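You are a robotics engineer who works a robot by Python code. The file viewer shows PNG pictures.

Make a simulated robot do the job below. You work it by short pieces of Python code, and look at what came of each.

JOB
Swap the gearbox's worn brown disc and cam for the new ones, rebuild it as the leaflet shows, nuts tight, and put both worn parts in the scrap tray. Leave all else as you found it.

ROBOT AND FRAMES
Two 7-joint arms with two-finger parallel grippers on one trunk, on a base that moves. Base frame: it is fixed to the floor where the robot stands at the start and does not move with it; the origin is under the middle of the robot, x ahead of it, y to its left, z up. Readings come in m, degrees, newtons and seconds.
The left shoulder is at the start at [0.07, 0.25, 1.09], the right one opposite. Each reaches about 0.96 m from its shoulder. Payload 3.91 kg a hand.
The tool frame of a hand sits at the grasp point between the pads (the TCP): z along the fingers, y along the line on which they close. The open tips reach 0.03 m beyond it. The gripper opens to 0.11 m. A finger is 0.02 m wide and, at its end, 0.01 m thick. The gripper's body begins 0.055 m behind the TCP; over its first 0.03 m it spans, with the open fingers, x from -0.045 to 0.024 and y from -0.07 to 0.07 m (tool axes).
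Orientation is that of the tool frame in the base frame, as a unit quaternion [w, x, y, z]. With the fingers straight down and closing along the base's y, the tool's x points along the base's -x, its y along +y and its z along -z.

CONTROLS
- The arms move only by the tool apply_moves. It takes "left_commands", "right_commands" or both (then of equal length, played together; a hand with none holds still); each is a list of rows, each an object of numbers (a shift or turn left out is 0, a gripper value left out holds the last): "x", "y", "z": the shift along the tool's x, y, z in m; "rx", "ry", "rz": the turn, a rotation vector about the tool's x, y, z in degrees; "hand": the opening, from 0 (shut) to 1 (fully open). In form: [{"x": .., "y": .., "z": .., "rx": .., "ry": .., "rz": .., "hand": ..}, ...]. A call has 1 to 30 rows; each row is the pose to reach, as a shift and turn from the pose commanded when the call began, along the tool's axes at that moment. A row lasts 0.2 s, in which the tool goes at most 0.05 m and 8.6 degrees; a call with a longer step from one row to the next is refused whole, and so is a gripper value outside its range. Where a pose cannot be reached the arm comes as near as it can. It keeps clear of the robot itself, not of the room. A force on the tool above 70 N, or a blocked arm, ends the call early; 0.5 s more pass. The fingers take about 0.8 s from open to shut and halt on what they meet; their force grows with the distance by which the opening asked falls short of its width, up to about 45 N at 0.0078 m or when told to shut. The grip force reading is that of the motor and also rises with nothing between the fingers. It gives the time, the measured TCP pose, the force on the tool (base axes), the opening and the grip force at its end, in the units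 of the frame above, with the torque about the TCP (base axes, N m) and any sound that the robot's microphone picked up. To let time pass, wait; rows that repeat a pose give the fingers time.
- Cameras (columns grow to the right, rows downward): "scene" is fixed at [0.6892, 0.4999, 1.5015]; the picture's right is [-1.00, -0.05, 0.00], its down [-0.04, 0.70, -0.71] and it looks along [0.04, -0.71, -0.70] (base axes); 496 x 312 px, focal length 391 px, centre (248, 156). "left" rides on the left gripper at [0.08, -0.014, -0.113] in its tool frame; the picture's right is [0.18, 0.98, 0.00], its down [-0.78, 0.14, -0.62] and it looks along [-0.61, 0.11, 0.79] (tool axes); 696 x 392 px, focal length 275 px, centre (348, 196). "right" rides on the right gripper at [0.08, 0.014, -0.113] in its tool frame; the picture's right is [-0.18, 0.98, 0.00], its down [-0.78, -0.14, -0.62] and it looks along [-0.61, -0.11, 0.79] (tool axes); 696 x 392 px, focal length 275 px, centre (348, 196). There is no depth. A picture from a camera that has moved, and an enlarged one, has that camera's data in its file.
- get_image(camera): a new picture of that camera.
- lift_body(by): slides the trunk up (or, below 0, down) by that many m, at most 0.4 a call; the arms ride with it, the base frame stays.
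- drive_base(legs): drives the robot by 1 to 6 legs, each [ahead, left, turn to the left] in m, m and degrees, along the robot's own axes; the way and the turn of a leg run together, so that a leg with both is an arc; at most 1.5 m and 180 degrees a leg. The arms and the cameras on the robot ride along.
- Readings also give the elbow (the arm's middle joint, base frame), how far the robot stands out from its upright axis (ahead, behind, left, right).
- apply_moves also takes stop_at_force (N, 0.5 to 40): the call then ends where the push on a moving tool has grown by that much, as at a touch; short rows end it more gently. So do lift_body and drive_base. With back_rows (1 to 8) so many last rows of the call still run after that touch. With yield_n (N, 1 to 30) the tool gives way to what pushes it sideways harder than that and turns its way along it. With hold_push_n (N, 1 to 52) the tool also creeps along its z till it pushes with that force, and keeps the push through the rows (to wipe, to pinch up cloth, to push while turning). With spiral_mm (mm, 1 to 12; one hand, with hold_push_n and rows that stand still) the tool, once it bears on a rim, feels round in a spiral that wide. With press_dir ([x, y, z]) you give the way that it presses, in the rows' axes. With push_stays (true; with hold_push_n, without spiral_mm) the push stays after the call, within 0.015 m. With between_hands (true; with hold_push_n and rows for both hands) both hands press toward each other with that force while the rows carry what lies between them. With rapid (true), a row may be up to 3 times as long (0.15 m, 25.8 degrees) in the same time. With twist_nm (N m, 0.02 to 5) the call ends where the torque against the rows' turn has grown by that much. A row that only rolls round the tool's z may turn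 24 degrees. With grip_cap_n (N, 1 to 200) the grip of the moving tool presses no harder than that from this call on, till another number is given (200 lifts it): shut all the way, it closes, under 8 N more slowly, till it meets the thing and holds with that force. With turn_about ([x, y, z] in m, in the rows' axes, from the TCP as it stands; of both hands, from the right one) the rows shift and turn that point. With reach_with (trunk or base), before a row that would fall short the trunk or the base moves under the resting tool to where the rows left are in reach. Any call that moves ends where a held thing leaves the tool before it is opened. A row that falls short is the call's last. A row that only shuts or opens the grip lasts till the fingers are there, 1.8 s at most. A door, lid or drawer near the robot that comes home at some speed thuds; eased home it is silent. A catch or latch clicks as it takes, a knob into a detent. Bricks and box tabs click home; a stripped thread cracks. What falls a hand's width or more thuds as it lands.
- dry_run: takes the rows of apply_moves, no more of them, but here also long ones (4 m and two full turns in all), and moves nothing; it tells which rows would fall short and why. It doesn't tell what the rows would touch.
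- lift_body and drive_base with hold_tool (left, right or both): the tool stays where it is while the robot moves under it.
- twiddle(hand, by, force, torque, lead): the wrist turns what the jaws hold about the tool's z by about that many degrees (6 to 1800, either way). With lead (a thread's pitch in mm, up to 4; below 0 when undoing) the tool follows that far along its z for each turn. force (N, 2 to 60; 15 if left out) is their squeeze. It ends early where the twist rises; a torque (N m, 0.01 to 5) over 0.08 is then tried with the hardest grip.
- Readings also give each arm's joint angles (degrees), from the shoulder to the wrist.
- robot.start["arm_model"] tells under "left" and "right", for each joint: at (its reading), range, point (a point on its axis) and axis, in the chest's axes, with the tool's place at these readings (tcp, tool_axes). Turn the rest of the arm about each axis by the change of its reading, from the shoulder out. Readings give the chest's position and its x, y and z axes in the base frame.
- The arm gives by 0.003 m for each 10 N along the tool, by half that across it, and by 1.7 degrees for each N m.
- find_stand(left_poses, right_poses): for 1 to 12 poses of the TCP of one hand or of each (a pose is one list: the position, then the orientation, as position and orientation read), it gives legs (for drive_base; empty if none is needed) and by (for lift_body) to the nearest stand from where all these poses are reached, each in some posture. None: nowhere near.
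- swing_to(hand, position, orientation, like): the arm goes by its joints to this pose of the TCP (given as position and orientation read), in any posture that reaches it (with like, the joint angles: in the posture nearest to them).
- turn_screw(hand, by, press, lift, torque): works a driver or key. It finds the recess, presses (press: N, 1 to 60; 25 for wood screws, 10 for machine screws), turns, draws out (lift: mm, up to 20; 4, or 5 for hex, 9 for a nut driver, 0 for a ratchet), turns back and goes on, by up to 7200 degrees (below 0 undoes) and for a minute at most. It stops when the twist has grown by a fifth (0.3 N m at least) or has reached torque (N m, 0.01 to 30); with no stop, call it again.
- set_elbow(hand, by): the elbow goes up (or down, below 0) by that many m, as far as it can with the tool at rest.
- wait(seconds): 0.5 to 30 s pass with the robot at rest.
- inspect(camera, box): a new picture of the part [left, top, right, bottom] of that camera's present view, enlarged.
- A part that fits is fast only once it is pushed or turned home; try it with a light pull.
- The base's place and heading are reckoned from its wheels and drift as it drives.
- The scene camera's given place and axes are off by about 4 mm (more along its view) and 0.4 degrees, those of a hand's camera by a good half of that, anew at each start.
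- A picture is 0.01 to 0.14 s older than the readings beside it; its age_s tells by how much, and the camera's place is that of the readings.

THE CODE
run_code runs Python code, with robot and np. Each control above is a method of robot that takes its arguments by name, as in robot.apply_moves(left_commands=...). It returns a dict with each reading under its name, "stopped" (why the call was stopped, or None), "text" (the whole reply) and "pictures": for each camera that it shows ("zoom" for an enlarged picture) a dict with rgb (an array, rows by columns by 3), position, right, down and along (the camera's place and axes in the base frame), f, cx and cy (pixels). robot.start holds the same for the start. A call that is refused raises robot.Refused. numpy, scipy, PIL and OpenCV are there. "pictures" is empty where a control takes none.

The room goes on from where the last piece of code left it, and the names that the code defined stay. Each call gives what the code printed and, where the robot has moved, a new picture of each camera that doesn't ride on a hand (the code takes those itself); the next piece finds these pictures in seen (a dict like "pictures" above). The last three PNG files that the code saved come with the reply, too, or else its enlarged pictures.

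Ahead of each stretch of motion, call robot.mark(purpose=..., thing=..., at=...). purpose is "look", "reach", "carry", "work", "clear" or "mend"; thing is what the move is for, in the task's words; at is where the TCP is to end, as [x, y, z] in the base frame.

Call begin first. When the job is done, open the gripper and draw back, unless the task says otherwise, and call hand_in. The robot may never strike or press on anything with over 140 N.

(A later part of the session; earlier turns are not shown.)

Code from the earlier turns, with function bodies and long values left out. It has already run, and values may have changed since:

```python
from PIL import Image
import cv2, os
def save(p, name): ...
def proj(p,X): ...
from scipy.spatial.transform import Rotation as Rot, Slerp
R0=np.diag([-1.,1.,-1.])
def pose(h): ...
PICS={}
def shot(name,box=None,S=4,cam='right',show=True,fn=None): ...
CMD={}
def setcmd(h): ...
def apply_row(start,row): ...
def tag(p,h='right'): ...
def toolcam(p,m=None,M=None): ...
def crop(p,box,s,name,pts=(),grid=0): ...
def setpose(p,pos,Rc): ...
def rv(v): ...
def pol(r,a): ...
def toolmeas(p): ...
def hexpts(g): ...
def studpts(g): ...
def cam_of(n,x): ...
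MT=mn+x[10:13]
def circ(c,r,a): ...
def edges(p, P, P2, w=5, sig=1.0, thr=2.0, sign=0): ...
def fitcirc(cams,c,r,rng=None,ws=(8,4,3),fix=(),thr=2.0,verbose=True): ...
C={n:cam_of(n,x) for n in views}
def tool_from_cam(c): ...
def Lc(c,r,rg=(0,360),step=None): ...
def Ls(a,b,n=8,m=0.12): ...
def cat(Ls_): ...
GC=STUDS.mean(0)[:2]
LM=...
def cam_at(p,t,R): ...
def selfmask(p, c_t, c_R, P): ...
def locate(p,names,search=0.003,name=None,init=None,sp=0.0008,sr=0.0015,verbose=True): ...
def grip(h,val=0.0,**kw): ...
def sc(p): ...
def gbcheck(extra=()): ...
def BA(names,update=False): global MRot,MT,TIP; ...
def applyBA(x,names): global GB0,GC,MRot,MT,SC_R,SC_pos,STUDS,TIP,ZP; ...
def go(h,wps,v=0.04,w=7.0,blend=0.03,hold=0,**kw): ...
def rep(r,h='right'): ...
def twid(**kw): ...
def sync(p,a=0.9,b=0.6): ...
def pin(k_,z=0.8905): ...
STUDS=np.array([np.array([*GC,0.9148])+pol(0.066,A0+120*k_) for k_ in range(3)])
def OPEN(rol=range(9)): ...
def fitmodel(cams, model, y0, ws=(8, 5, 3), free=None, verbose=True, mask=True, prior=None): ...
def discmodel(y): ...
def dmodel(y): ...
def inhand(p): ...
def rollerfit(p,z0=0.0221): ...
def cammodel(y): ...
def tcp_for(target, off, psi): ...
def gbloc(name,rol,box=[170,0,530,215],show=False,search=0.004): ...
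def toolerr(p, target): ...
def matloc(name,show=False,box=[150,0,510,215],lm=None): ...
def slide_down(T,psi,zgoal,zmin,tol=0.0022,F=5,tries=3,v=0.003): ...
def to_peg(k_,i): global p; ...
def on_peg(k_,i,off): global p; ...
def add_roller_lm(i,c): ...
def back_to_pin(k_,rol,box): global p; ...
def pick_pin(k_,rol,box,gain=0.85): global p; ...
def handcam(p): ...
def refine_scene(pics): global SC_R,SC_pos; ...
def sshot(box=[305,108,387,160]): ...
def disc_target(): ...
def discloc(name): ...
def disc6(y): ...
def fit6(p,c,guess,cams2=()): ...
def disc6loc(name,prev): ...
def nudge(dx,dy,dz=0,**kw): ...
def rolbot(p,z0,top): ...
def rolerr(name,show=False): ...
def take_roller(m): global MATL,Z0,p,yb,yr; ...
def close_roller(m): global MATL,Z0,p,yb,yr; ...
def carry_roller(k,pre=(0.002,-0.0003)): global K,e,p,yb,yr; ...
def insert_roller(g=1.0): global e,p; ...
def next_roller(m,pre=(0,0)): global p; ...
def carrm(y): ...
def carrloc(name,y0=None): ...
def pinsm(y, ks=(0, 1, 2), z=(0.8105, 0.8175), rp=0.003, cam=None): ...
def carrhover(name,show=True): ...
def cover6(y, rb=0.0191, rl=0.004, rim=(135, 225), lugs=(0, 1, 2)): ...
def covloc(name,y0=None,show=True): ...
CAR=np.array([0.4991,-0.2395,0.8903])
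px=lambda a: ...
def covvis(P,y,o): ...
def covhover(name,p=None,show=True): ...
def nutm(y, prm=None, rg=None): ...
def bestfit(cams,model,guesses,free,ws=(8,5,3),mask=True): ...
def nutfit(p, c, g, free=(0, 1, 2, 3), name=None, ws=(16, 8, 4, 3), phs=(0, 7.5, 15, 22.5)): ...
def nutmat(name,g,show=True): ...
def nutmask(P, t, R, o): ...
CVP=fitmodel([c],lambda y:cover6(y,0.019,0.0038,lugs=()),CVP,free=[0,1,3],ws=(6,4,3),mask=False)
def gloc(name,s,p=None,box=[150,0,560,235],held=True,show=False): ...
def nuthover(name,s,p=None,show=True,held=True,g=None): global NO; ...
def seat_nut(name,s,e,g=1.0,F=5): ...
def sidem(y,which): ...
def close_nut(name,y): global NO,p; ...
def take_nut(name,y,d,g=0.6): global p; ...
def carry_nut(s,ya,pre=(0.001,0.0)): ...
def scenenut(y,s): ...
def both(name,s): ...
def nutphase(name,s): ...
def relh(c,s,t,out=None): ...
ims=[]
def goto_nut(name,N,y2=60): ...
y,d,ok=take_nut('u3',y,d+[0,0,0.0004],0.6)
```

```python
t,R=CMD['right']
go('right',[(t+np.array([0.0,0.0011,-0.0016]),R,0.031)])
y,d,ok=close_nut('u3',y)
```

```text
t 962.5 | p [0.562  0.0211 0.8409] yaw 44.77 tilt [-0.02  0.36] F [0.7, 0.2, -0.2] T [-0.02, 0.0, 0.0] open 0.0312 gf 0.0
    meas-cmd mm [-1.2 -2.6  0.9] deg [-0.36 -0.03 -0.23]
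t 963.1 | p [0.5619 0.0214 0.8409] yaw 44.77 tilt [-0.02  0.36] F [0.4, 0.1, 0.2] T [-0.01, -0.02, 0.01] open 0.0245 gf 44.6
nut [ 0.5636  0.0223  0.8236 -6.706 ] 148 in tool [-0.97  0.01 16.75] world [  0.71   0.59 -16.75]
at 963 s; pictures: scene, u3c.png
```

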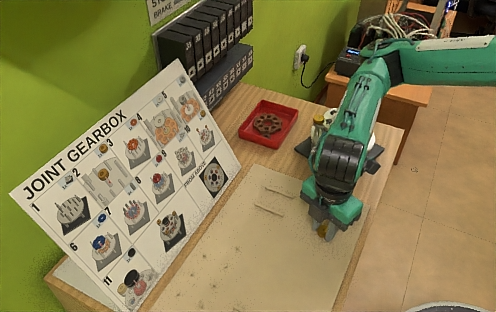

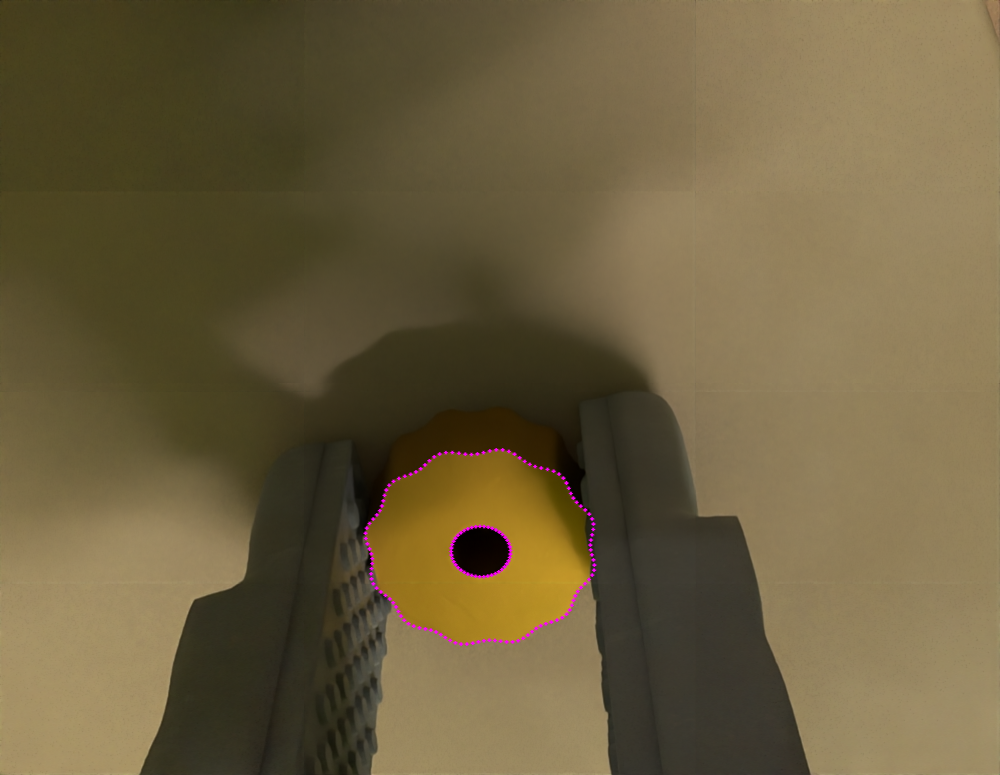

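```python
t,R=CMD['right']; T=tcp_for(STUDS[2],NO[:2]+[-0.00027,0],10)
robot.mark(purpose='carry',thing='thumb nut',at=[*T,0.937]); T=T+[0.0008,-0.0005]
r=go('right',[((t[0],t[1],0.862),R),((0.578,-0.02,0.885),40),((0.555,-0.14,0.972),25),((*T,0.972),10),((*T,0.9148+0.0035+0.014+NO[2]),10)],blend=0.02,v=0.019)
def hov(name,s,show=True):
    p,y,e=nuthover(name,s,show=show); e=e+p['loc'][1]@np.array([-0.27,0,0.45]); print('corrected',e.round(2)); return p,y,e
if not r['stopped']: p,y,e=hov('u3d',2)
```

```text
t 969.3 | p [ 0.4734 -0.3034  0.9501] yaw 9.98 tilt [-0.01  0.11] F [0.5, 0.2, -0.8] T [0.01, 0.0, 0.01] open 0.0245 gf 45.1
    meas-cmd mm [-0.2 -2.1  1. ] deg [-0.11 -0.01 -0.02]
located [ 0.4732 -0.3031  0.9502] rot [-0.08  0.1  10.  ] | vs meas mm [-0.66  0.07  0.18] vs cmd mm [-0.46 -1.85  1.1 ] n 348 med 0.47
nut top - stud top [ 0.21 -2.46 18.33] phase 18.5 in tool [-1.13 -0.05 17.01] n 112
corrected [ 0.48 -2.41 17.88]
at 969 s; pictures: scene, u3d.png
```

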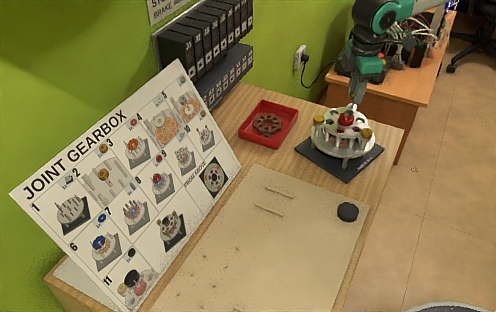

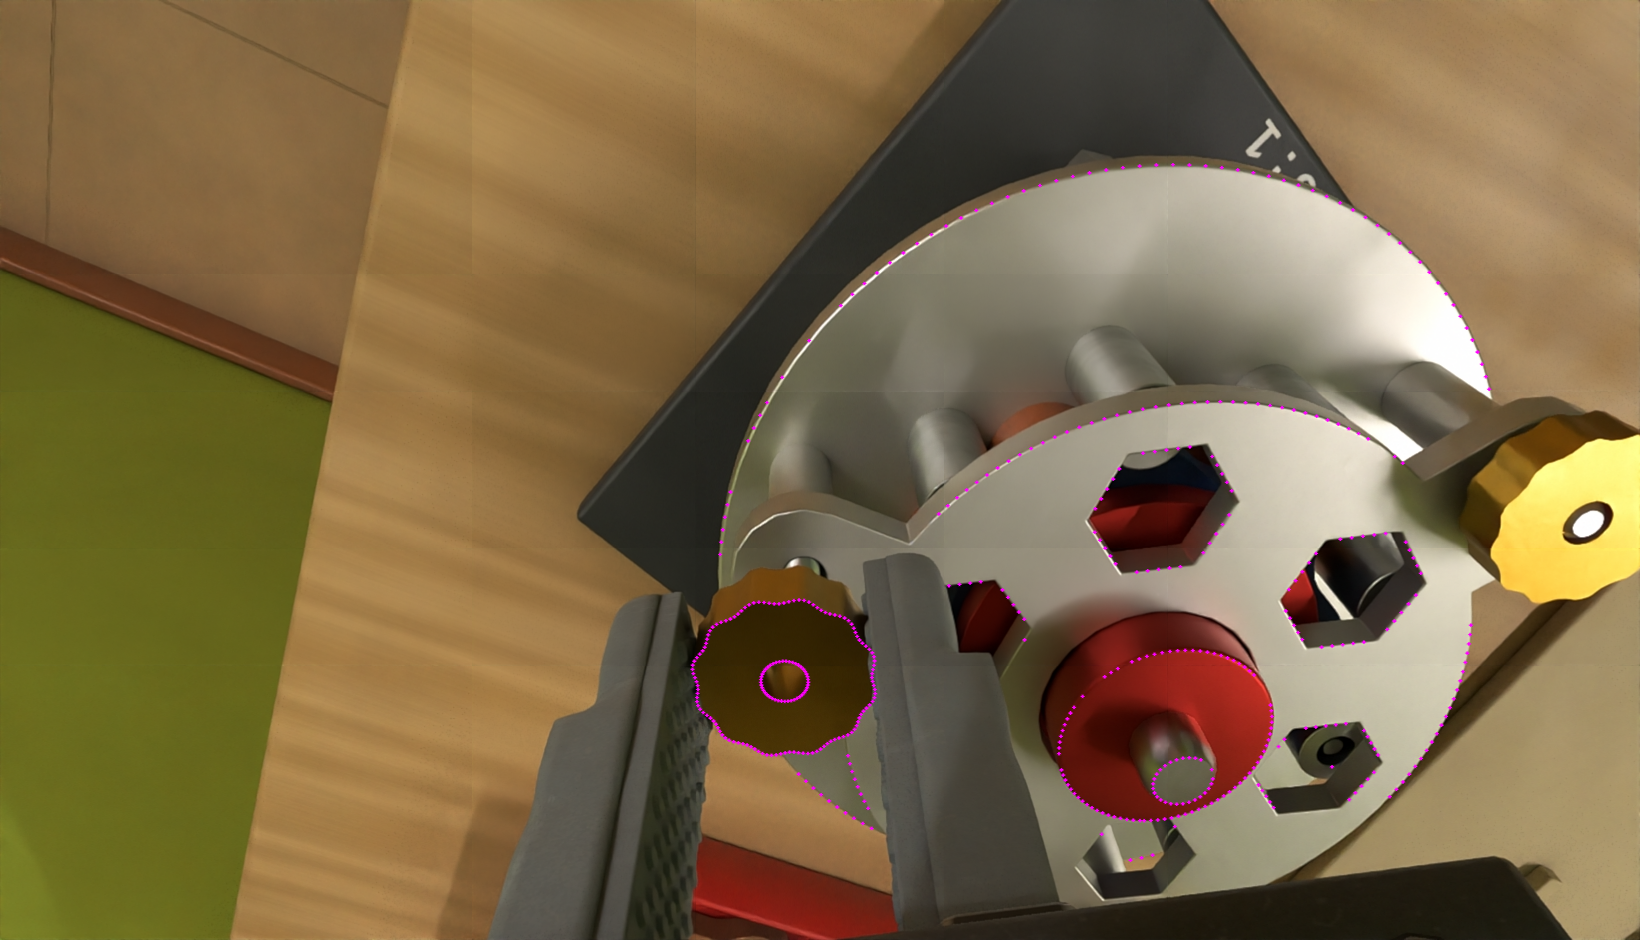

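```python
def hov(name,s,show=True):
    p,y,e=nuthover(name,s,show=show); t,R=p['loc']; o=R.T@(y[:3]-t); dz=0.0172-o[2]
    e=e+R@np.array([-0.61*dz,0.1*dz,dz])*1e3; print('corrected',e.round(2)); return p,y,e
nudge(-0.2,1.6,-2.3,hold=1)
p,y,e=hov('u3e',2,show=False)
if np.linalg.norm(e[:2])<0.65: p,y,e=seat_nut('u3f',2,e,0.3)
else: save(p,'u3e.png')
```

```text
t 969.8 | p [ 0.4723 -0.2996  0.9483] yaw 9.98 tilt [-0.01  0.11] F [0.5, -0.2, -0.5] T [-0.01, -0.02, 0.01] open 0.0245 gf 45.3
    meas-cmd mm [-1.1  0.1  1.5] deg [-0.11 -0.01 -0.02]
located [ 0.473  -0.3009  0.9482] rot [-0.08  0.12  9.99] | vs meas mm [ 0.14 -1.01  0.61] vs cmd mm [-0.41 -1.23  1.44] n 322 med 0.48
nut top - stud top [ 0.03 -0.23 16.44] phase 18.5 in tool [-1.11 -0.04 16.95] n 115
corrected [ 0.18 -0.18 16.19]
t 971.6 | p [ 0.4725 -0.3008  0.9351] yaw 10.10 tilt [-0.01  0.11] F [-0.1, -1.0, 3.0] T [-0.01, 0.05, -0.01] open 0.0245 gf 44.8
    meas-cmd mm [-0.9 -1.2  2. ] deg [-0.11 -0.01  0.1 ]
located [ 0.473  -0.3007  0.936 ] rot [-0.05  0.11 10.02] | vs meas mm [0.19 0.15 0.32] vs cmd mm [-0.34 -1.05  2.9 ] n 251 med 0.74
nut top - stud top [0.1  0.02 4.02] phase 18.7 in tool [-1.16 -0.04 17.15] n 122
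at 972 s; pictures: scene, u3f.png
```

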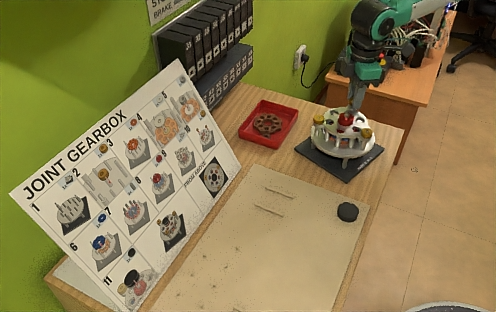

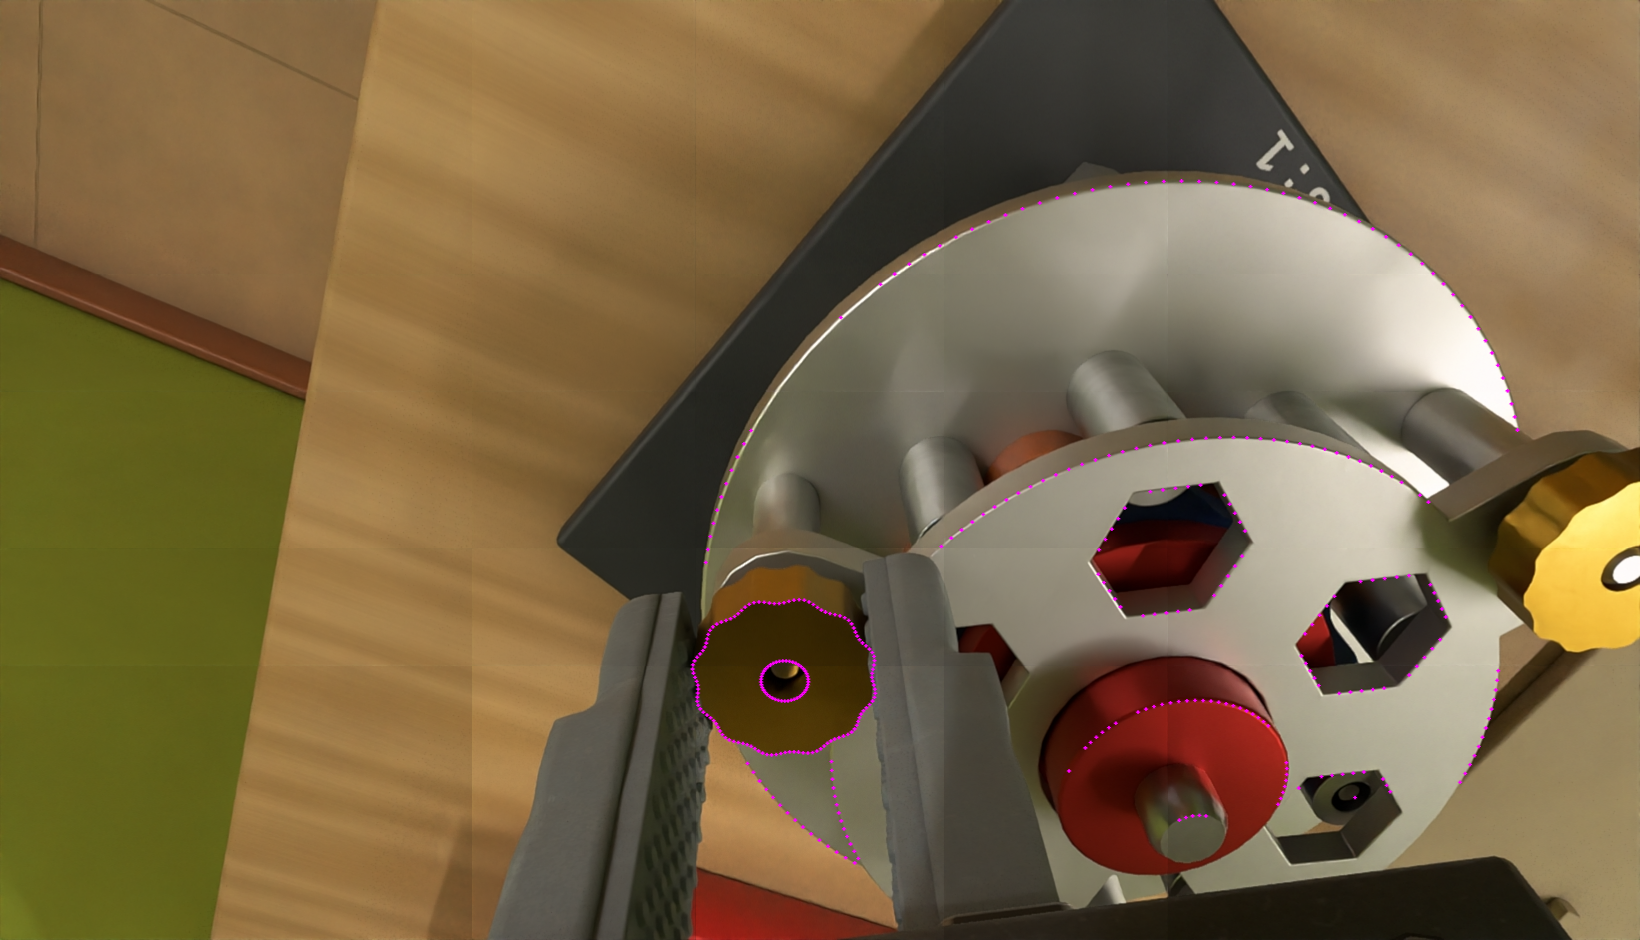

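```python
robot.mark(purpose='work',thing='thumb nut',at=[*STUDS[2][:2],0.9325])
r=twid(by=1700,force=20,torque=0.4,lead=1.0)
CMD['right']=pose('right')
p,c=gloc('u3g',2,held=False); im=relh(c,2,None)
print('tcp - stud',((p['loc'][0]-STUDS[2])*1e3).round(2)); save(p,'u3g.png')
```

```text
t 1038.7 | p [ 0.4726 -0.3004  0.9332] yaw -120.51 tilt [0.38 0.48] F [0.1, -0.6, -0.7] T [0.01, -0.03, 0.0] open 0.0395 gf 0.1
    fingers rolled: 1210.0 / strokes: 8
located [ 0.4743 -0.2996  0.9335] rot [  -0.65   -0.29 -120.48] | vs meas mm [ 0.87  0.23 -0.2 ] vs cmd mm [1.7  0.76 0.29] n 278 med 0.59
  by hole 0.589 by outline 0.561 mm | side 0.014 | r 3.32 2.03 n 72 phase 25.4
tcp - stud [ 0.24  0.92 18.69]
at 1039 s; pictures: scene, u3g.png
```

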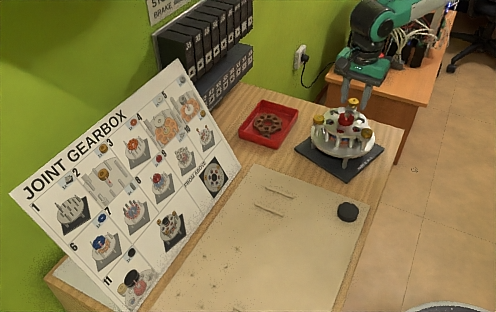

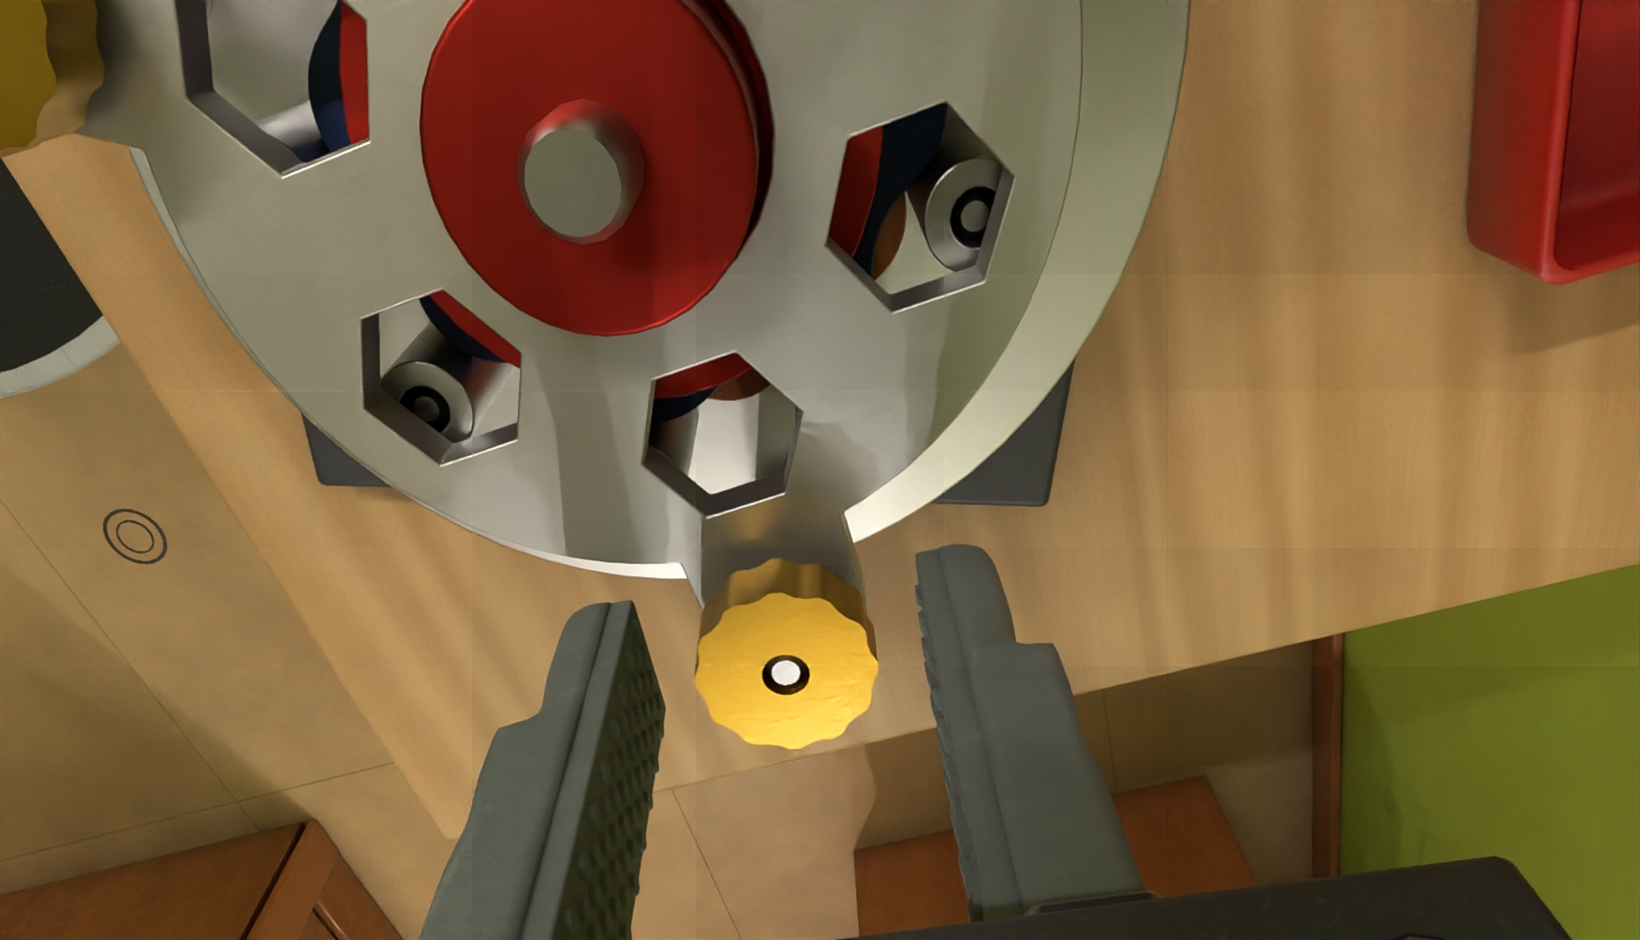

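```python
r=twid(by=720,force=20,torque=0.4,lead=1.0)
CMD['right']=pose('right')
p,c=gloc('u3h',2,held=False); im=relh(c,2,None)
print('tcp - stud',((p['loc'][0]-STUDS[2])*1e3).round(2)); save(p,'u3h.png')
```

```text
t 1082.9 | p [ 0.4731 -0.3009  0.9332] yaw -55.95 tilt [ 0.51 -0.27] F [0.5, 0.1, 0.8] T [0.0, 0.0, -0.05] open 0.0363 gf 0.0
    fingers rolled: 286.0 / strokes: 5 / stopped: it turns too hard, or the strokes slip, at about 0.39 N m
located [ 0.4746 -0.3002  0.9333] rot [ -0.11   0.62 -55.97] | vs meas mm [0.74 0.95 0.06] vs cmd mm [1.49 0.72 0.09] n 320 med 0.56
  by hole -0.214 by outline -0.213 mm | side 0.025 | r 3.32 1.99 n 72 phase 5.5
tcp - stud [ 0.53  0.38 18.49]
at 1083 s; pictures: scene, u3h.png
```

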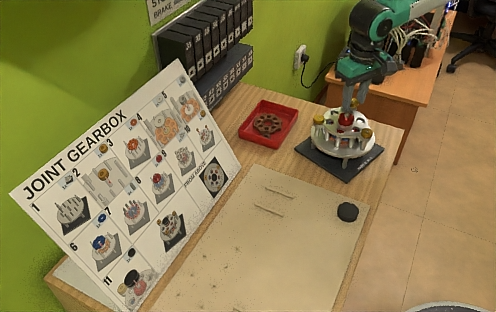

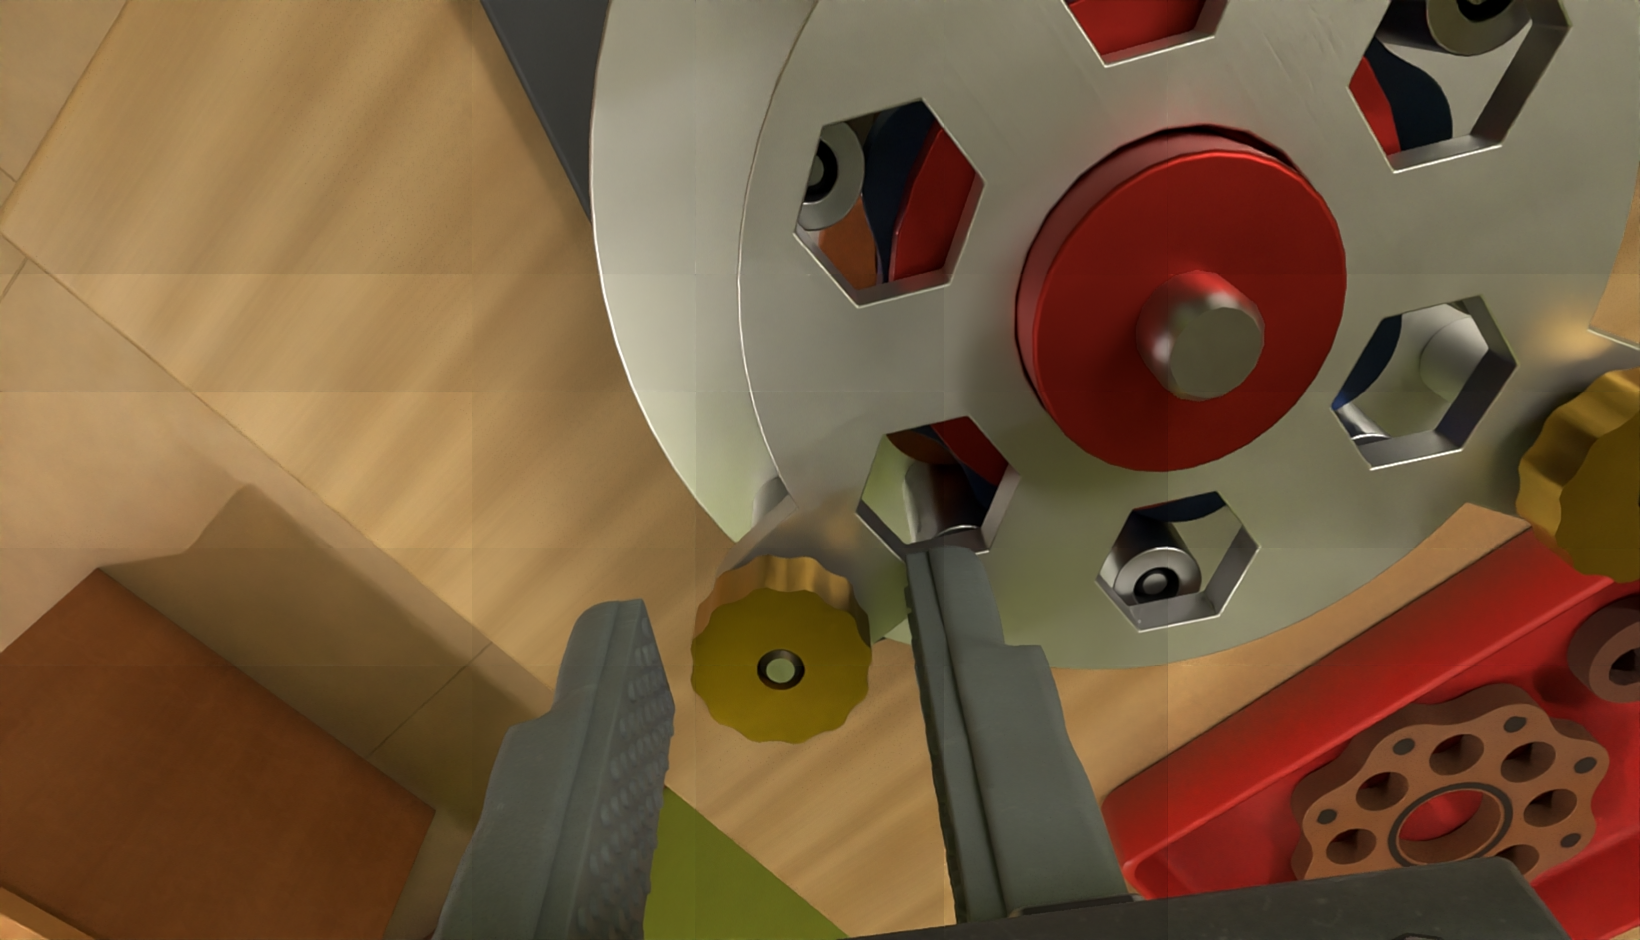

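```python
FREE=[]
KP=np.array([0.5058,-0.0318])
t,R=CMD['right']; ya=Rot.from_matrix(R@R0.T).as_rotvec(degrees=True)[2]
robot.mark(purpose='reach',thing='black cap',at=[*KP,0.840])
go('right',[((t[0],t[1],0.985),ya,0.037),((0.503,-0.11,0.98),-10,0.058),((*KP,0.91),5,0.058),((*KP,0.863),5,0.058)],blend=0.025,v=0.04,w=8)
p=shot('k2',[230,60,470,215],S=5,show=True)
for k_ in ('s1','s2','s3'):
    q=PICS[k_]; print(k_,q['rgb'].shape,q['f'],q['cx'],q['cy'])
save(PICS['k1'],'k1.png')
Image.fromarray(PICS['s1']['rgb'].astype(np.uint8)).save('s1.png')
```

```text
t 1085.9 | p [ 0.5061 -0.032   0.8635] yaw 4.93 tilt [-0.12  0.22] F [0.0, 0.2, 0.0] T [0.01, 0.0, 0.01] open 0.0576 gf 0.1
    meas-cmd mm [ 0.3 -0.2  0.5] deg [-0.22 -0.12 -0.07]
s1 (630, 720, 3) 2347.8 -192.0 396.0
s2 (540, 630, 3) 2347.8 -252.0 456.0
s3 (420, 540, 3) 2347.8 -312.0 336.0
at 1086 s; pictures: scene, k2.png, k1.png, s1.png
```

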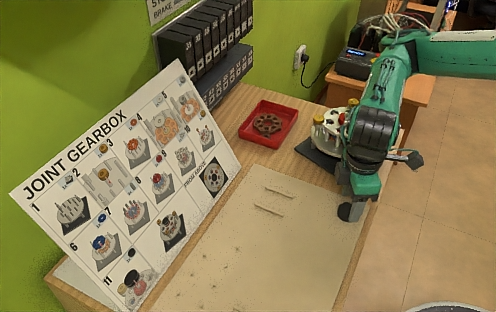

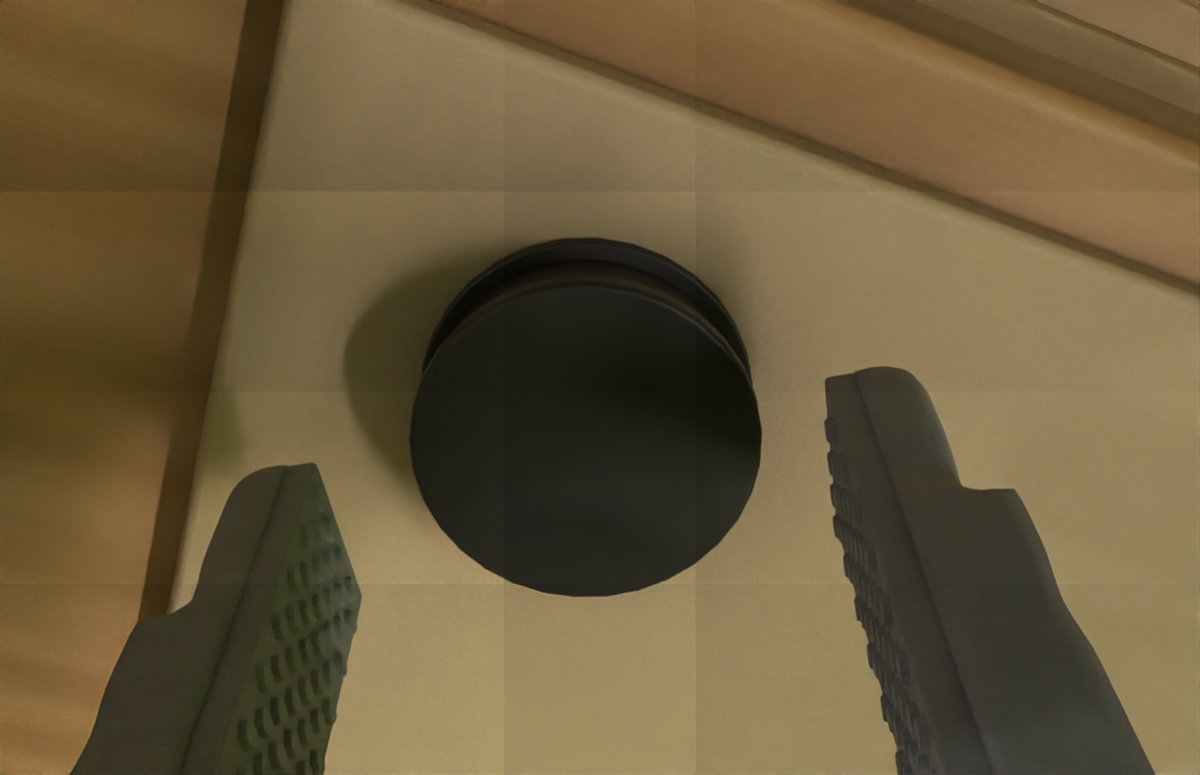

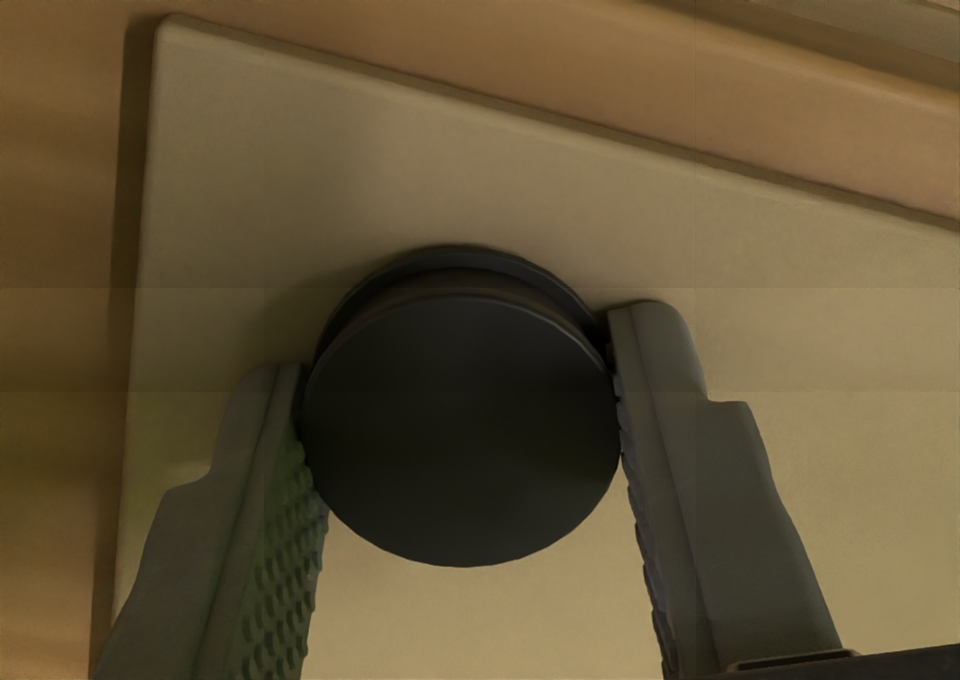

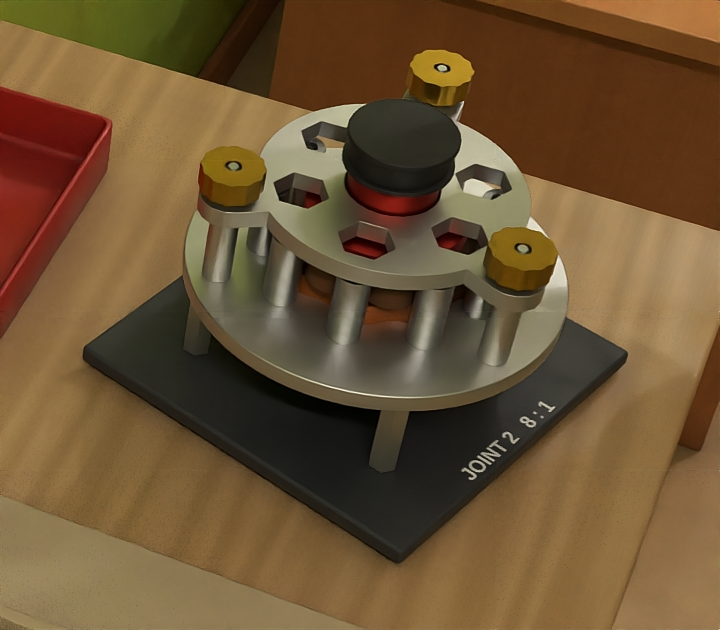

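```python
s1=sc(PICS['s1'])
y0=fitmodel([s1],lambda y:Lc(y[:3],y[3],step=4,rg=(170,370)),[*GC,0.9276,0.0218],free=[0,1,3],ws=(6,4,3),mask=False); CAP0=y0
def capm(y): return cat([Lc(y[:3],y[3],step=4,rg=(-105,115)),Lc((y[0],y[1],y[2]-y[4]),y[3],step=4,rg=(135,235))])
t,R=toolmeas(p); c=cam_at(p,t,R)
y=fitmodel([c],capm,[*KP,0.8235,0.0218,0.0145],free=[0,1,2,4],ws=(22,12,6,3),mask=False)
print('in tool',(R.T@(y[:3]-t)*1e3).round(2),'world',((y[:3]-t)*1e3).round(2)); d=y[:3]-t
crop(c,(0,0,1200,775),1,'k2.png',proj(c,capm(y)[0]))
q=PICS['k1']; t1,R1=toolmeas(q); c1=cam_at(q,t1,R1)
y1=fitmodel([c1],capm,[t1[0],t1[1],t1[2]-0.014,0.0218,0.0145],free=[0,1,2,4],ws=(22,12,6,3)); print('k1 in tool',(R1.T@(y1[:3]-t1)*1e3).round(2))
```

```text
fit [ 0.4994 -0.2394  0.9276  0.0218] n 46 med px 0.23
fit [ 0.5071 -0.032   0.8245  0.0218  0.0143] n 79 med px 0.23
in tool [-0.67  0.53 39.21] world [  0.66   0.4  -39.21]
fit [ 0.5065 -0.0322  0.8254  0.0218  0.0146] n 53 med px 0.16
k1 in tool [ 1.19 -0.01 13.1 ]
at 1086 s; pictures: k2.png
```

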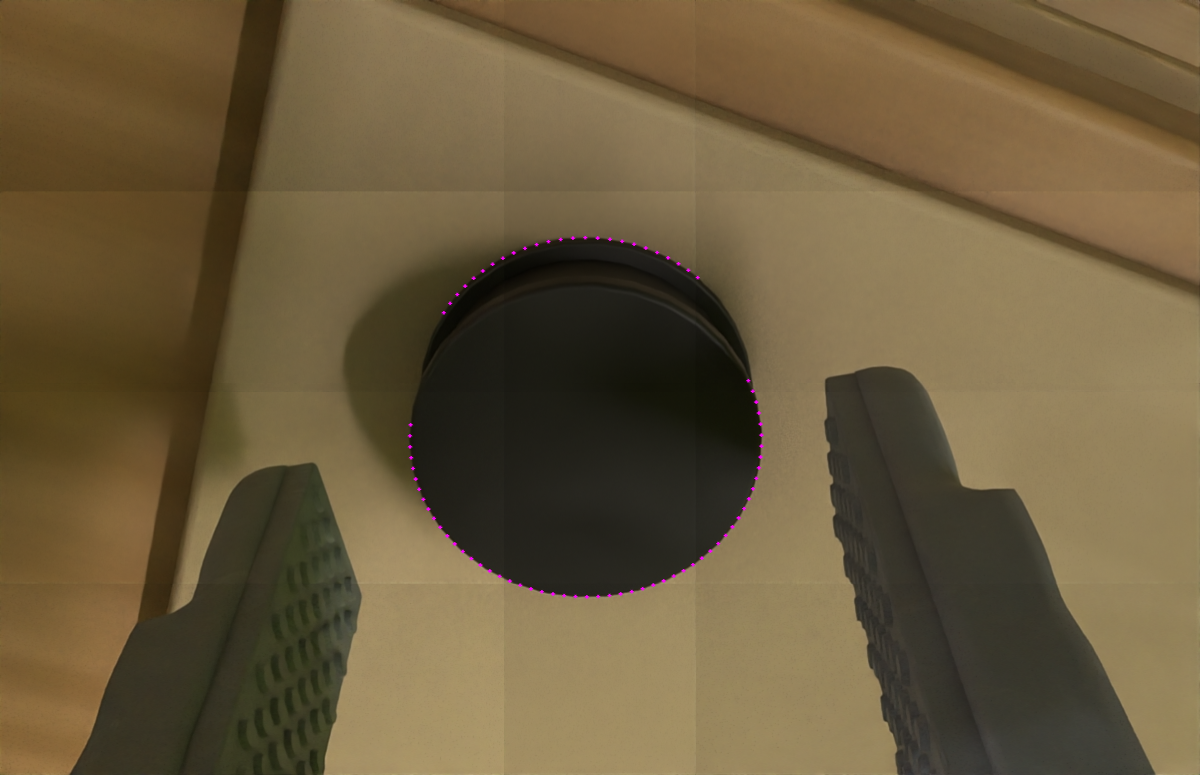

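```python
r=nudge(0.5,0.3,-24.0,v=0.008,stop_at_force=3)
def capmat(name,y,show=True):
    p=shot(name,[230,60,470,215],S=5,show=False); t,R=toolmeas(p); c=cam_at(p,t,R)
    y=fitmodel([c],capm,[y[0],y[1],y[2],0.0218,0.0145],free=[0,1,2,4],ws=(16,10,6,3))
    o=R.T@(y[:3]-t); print('in tool',(o*1e3).round(2))
    if show: crop(c,(0,0,1200,775),1,name+'.png',proj(c,capm(y)[0]))
    return p,y,o
p,y,o=capmat('k3',y,show=False)
if abs(o[0])<0.002 and abs(o[1])<0.0025 and o[2]<0.0162:
    grip('right',0.0,grip_cap_n=200); p,y,o=capmat('k4',y)
else: save(p,'k3.png')
```

```text
t 1087.6 | p [ 0.5076 -0.0325  0.8389] yaw 4.93 tilt [-0.12  0.22] F [-0.2, -0.1, 0.1] T [0.01, -0.01, 0.02] open 0.0576 gf 0.1
    meas-cmd mm [ 1.3 -1.  -0.1] deg [-0.22 -0.12 -0.07]
fit [ 0.5057 -0.0317  0.8233  0.0218  0.0143] n 79 med px 0.26
in tool [ 2.11  0.65 15.42]
at 1088 s; pictures: scene, k3.png
```

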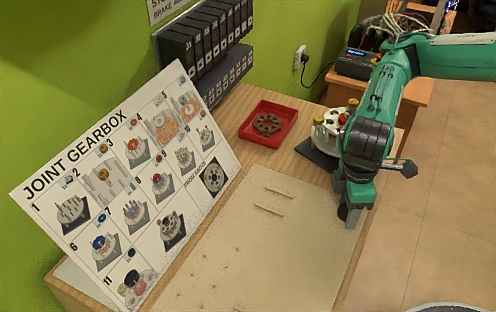

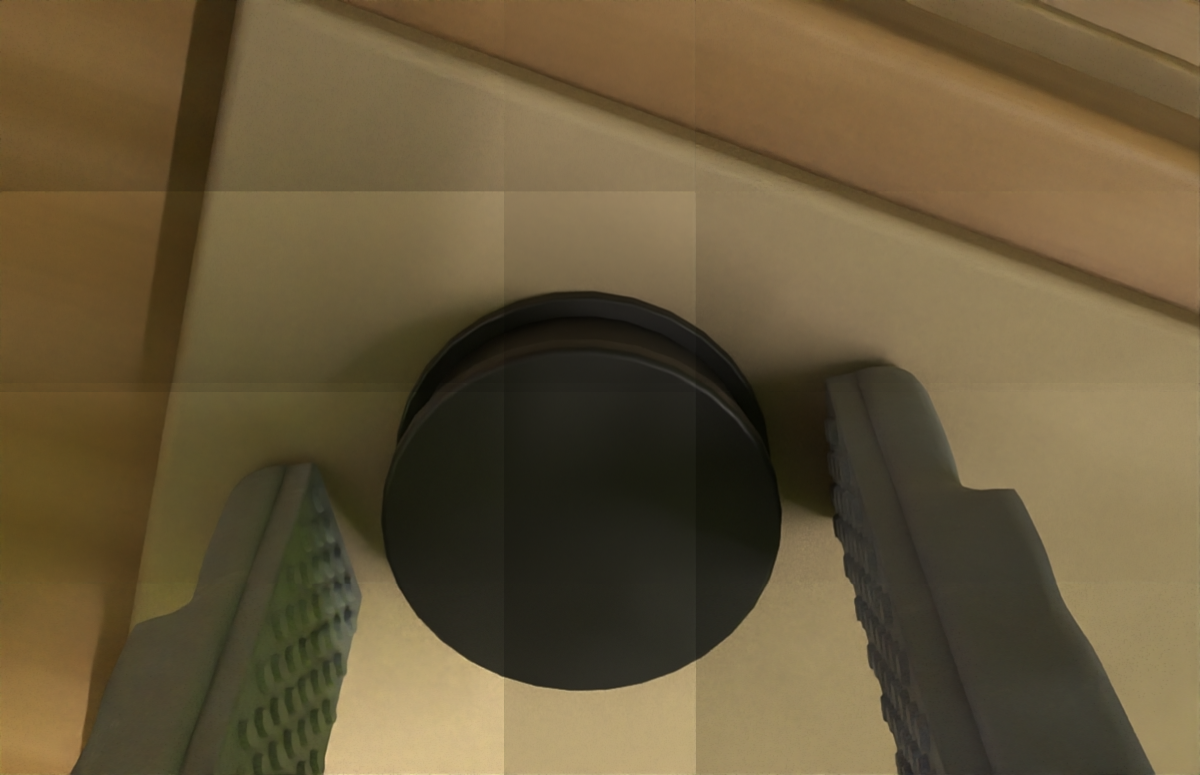

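```python
t,R=CMD['right']
go('right',[(t+np.array([-0.002,0.0002,0.0]),R,0.05)])
grip('right',0.0,grip_cap_n=200); p,y,o=capmat('k4',y); KO=o
```

```text
t 1088.8 | p [ 0.5056 -0.031   0.8384] yaw 4.93 tilt [-0.01  0.23] F [1.1, 0.2, 0.8] T [0.07, -0.03, -0.03] open 0.0497 gf 0.3
    meas-cmd mm [ 1.3  0.3 -0.6] deg [-0.23 -0.01 -0.07]
t 1089.7 | p [ 0.5053 -0.0308  0.8385] yaw 4.93 tilt [0.22 0.24] F [-0.4, 0.4, -0.5] T [0.03, 0.02, -0.02] open 0.0422 gf 45.1
fit [ 0.5056 -0.0309  0.8236  0.0218  0.0144] n 59 med px 0.25
in tool [-0.11 -0.02 14.74]
at 1090 s; pictures: scene, k4.png
```

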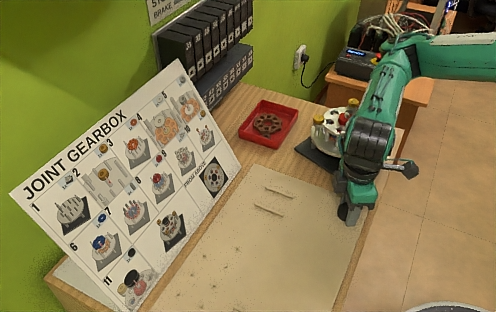

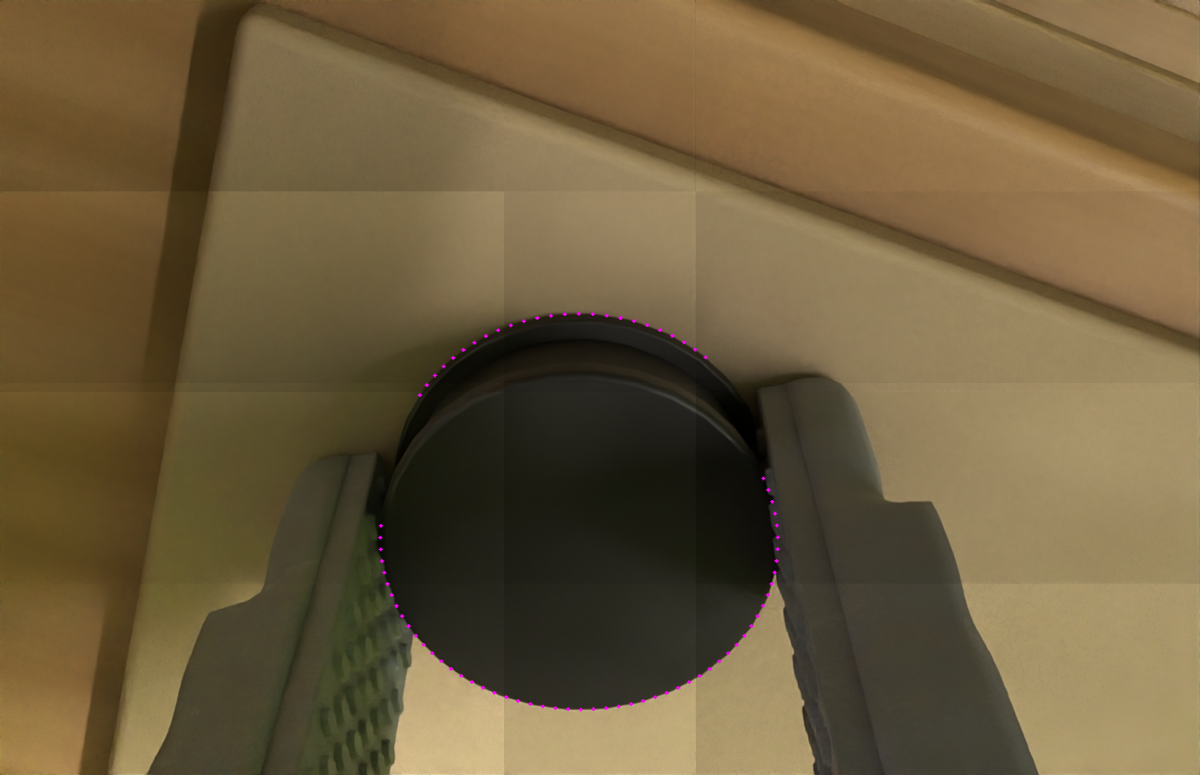

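```python
t,R=CMD['right']; T=tcp_for(CAR,KO[:2],7.5)
robot.mark(purpose='carry',thing='black cap',at=[*T,0.9425]); T=T+[0.001,0.0]
r=go('right',[((t[0],t[1],0.856),R),((0.54,-0.055,0.875),5),((0.53,-0.135,0.978),7),((*T,0.978),7.5),((*T,0.9572),7.5)],blend=0.018,v=0.018)
LM['cov2b']=cat([tuple(a[:180] for a in cover6([0.4997,-0.2392,0.9009,7.65,0,0],0.019,0.0038,lugs=(),rim=None))])
def caphover(name,show=True):
    p=shot(name,[150,0,560,235],S=4,show=False); t,R=toolmeas(p); cam=t+R@MT
    P,P2=LM['plate']; v=covvis(P,CVP,cam)
    P,P2=cat([(P[v],P2[v]),LM['cov2']]+[Lc(STUDS[i],0.002,step=15) for i in range(3)])
    ok=np.ones(len(P),bool); c_=t+R@KO
    for z in (c_[2],c_[2]-0.007,c_[2]-0.015):
        s=(z-cam[2])/(P[:,2]-cam[2]); ok&=np.linalg.norm((cam+(P-cam)*s[:,None])[:,:2]-c_[:2],axis=1)>0.0235
    c=locate(p,[(P[ok],P2[ok])],search=0.003); C[name]=c; t,R=p['loc']
    y=fitmodel([c],capm,[*(t+R@KO),0.0218,0.0145],free=[0,1,2,4],ws=(10,6,3))
    e=(y[:3]-[CAR[0],CAR[1],0.9276])*1e3; print('cap err',e.round(2),'by grip',((t+R@KO-[CAR[0],CAR[1],0.9276])*1e3).round(2),'in tool',(R.T@(y[:3]-t)*1e3).round(2),'h',y[4])
    if show: crop(c,(0,0,c['rgb'].shape[1],c['rgb'].shape[0]),1,name+'.png',proj(c,np.r_[capm(y)[0],p['obs'][0]]))
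    return p,y,e
if not r['stopped']: p,y,e=caphover('k5')
```

```text
t 1094.2 | p [ 0.5011 -0.2393  0.9573] yaw 7.57 tilt [0.09 0.35] F [0.4, 0.8, -0.1] T [0.0, -0.02, -0.01] open 0.0422 gf 44.6
    meas-cmd mm [1.1 0.2 0.1] deg [-0.35  0.09  0.07]
located [ 0.5025 -0.2395  0.9566] rot [-0.37  0.18  7.51] | vs meas mm [ 0.82 -0.13 -0.21] vs cmd mm [ 2.51  0.   -0.65] n 282 med 0.26
fit [ 0.5024 -0.2396  0.942   0.0218  0.0141] n 58 med px 0.24
cap err [ 3.35 -0.14 14.37] by grip [ 3.48 -0.09 14.21] in tool [ 0.02 -0.04 14.58] h 0.014151635049221664
at 1094 s; pictures: scene, k5.png
```

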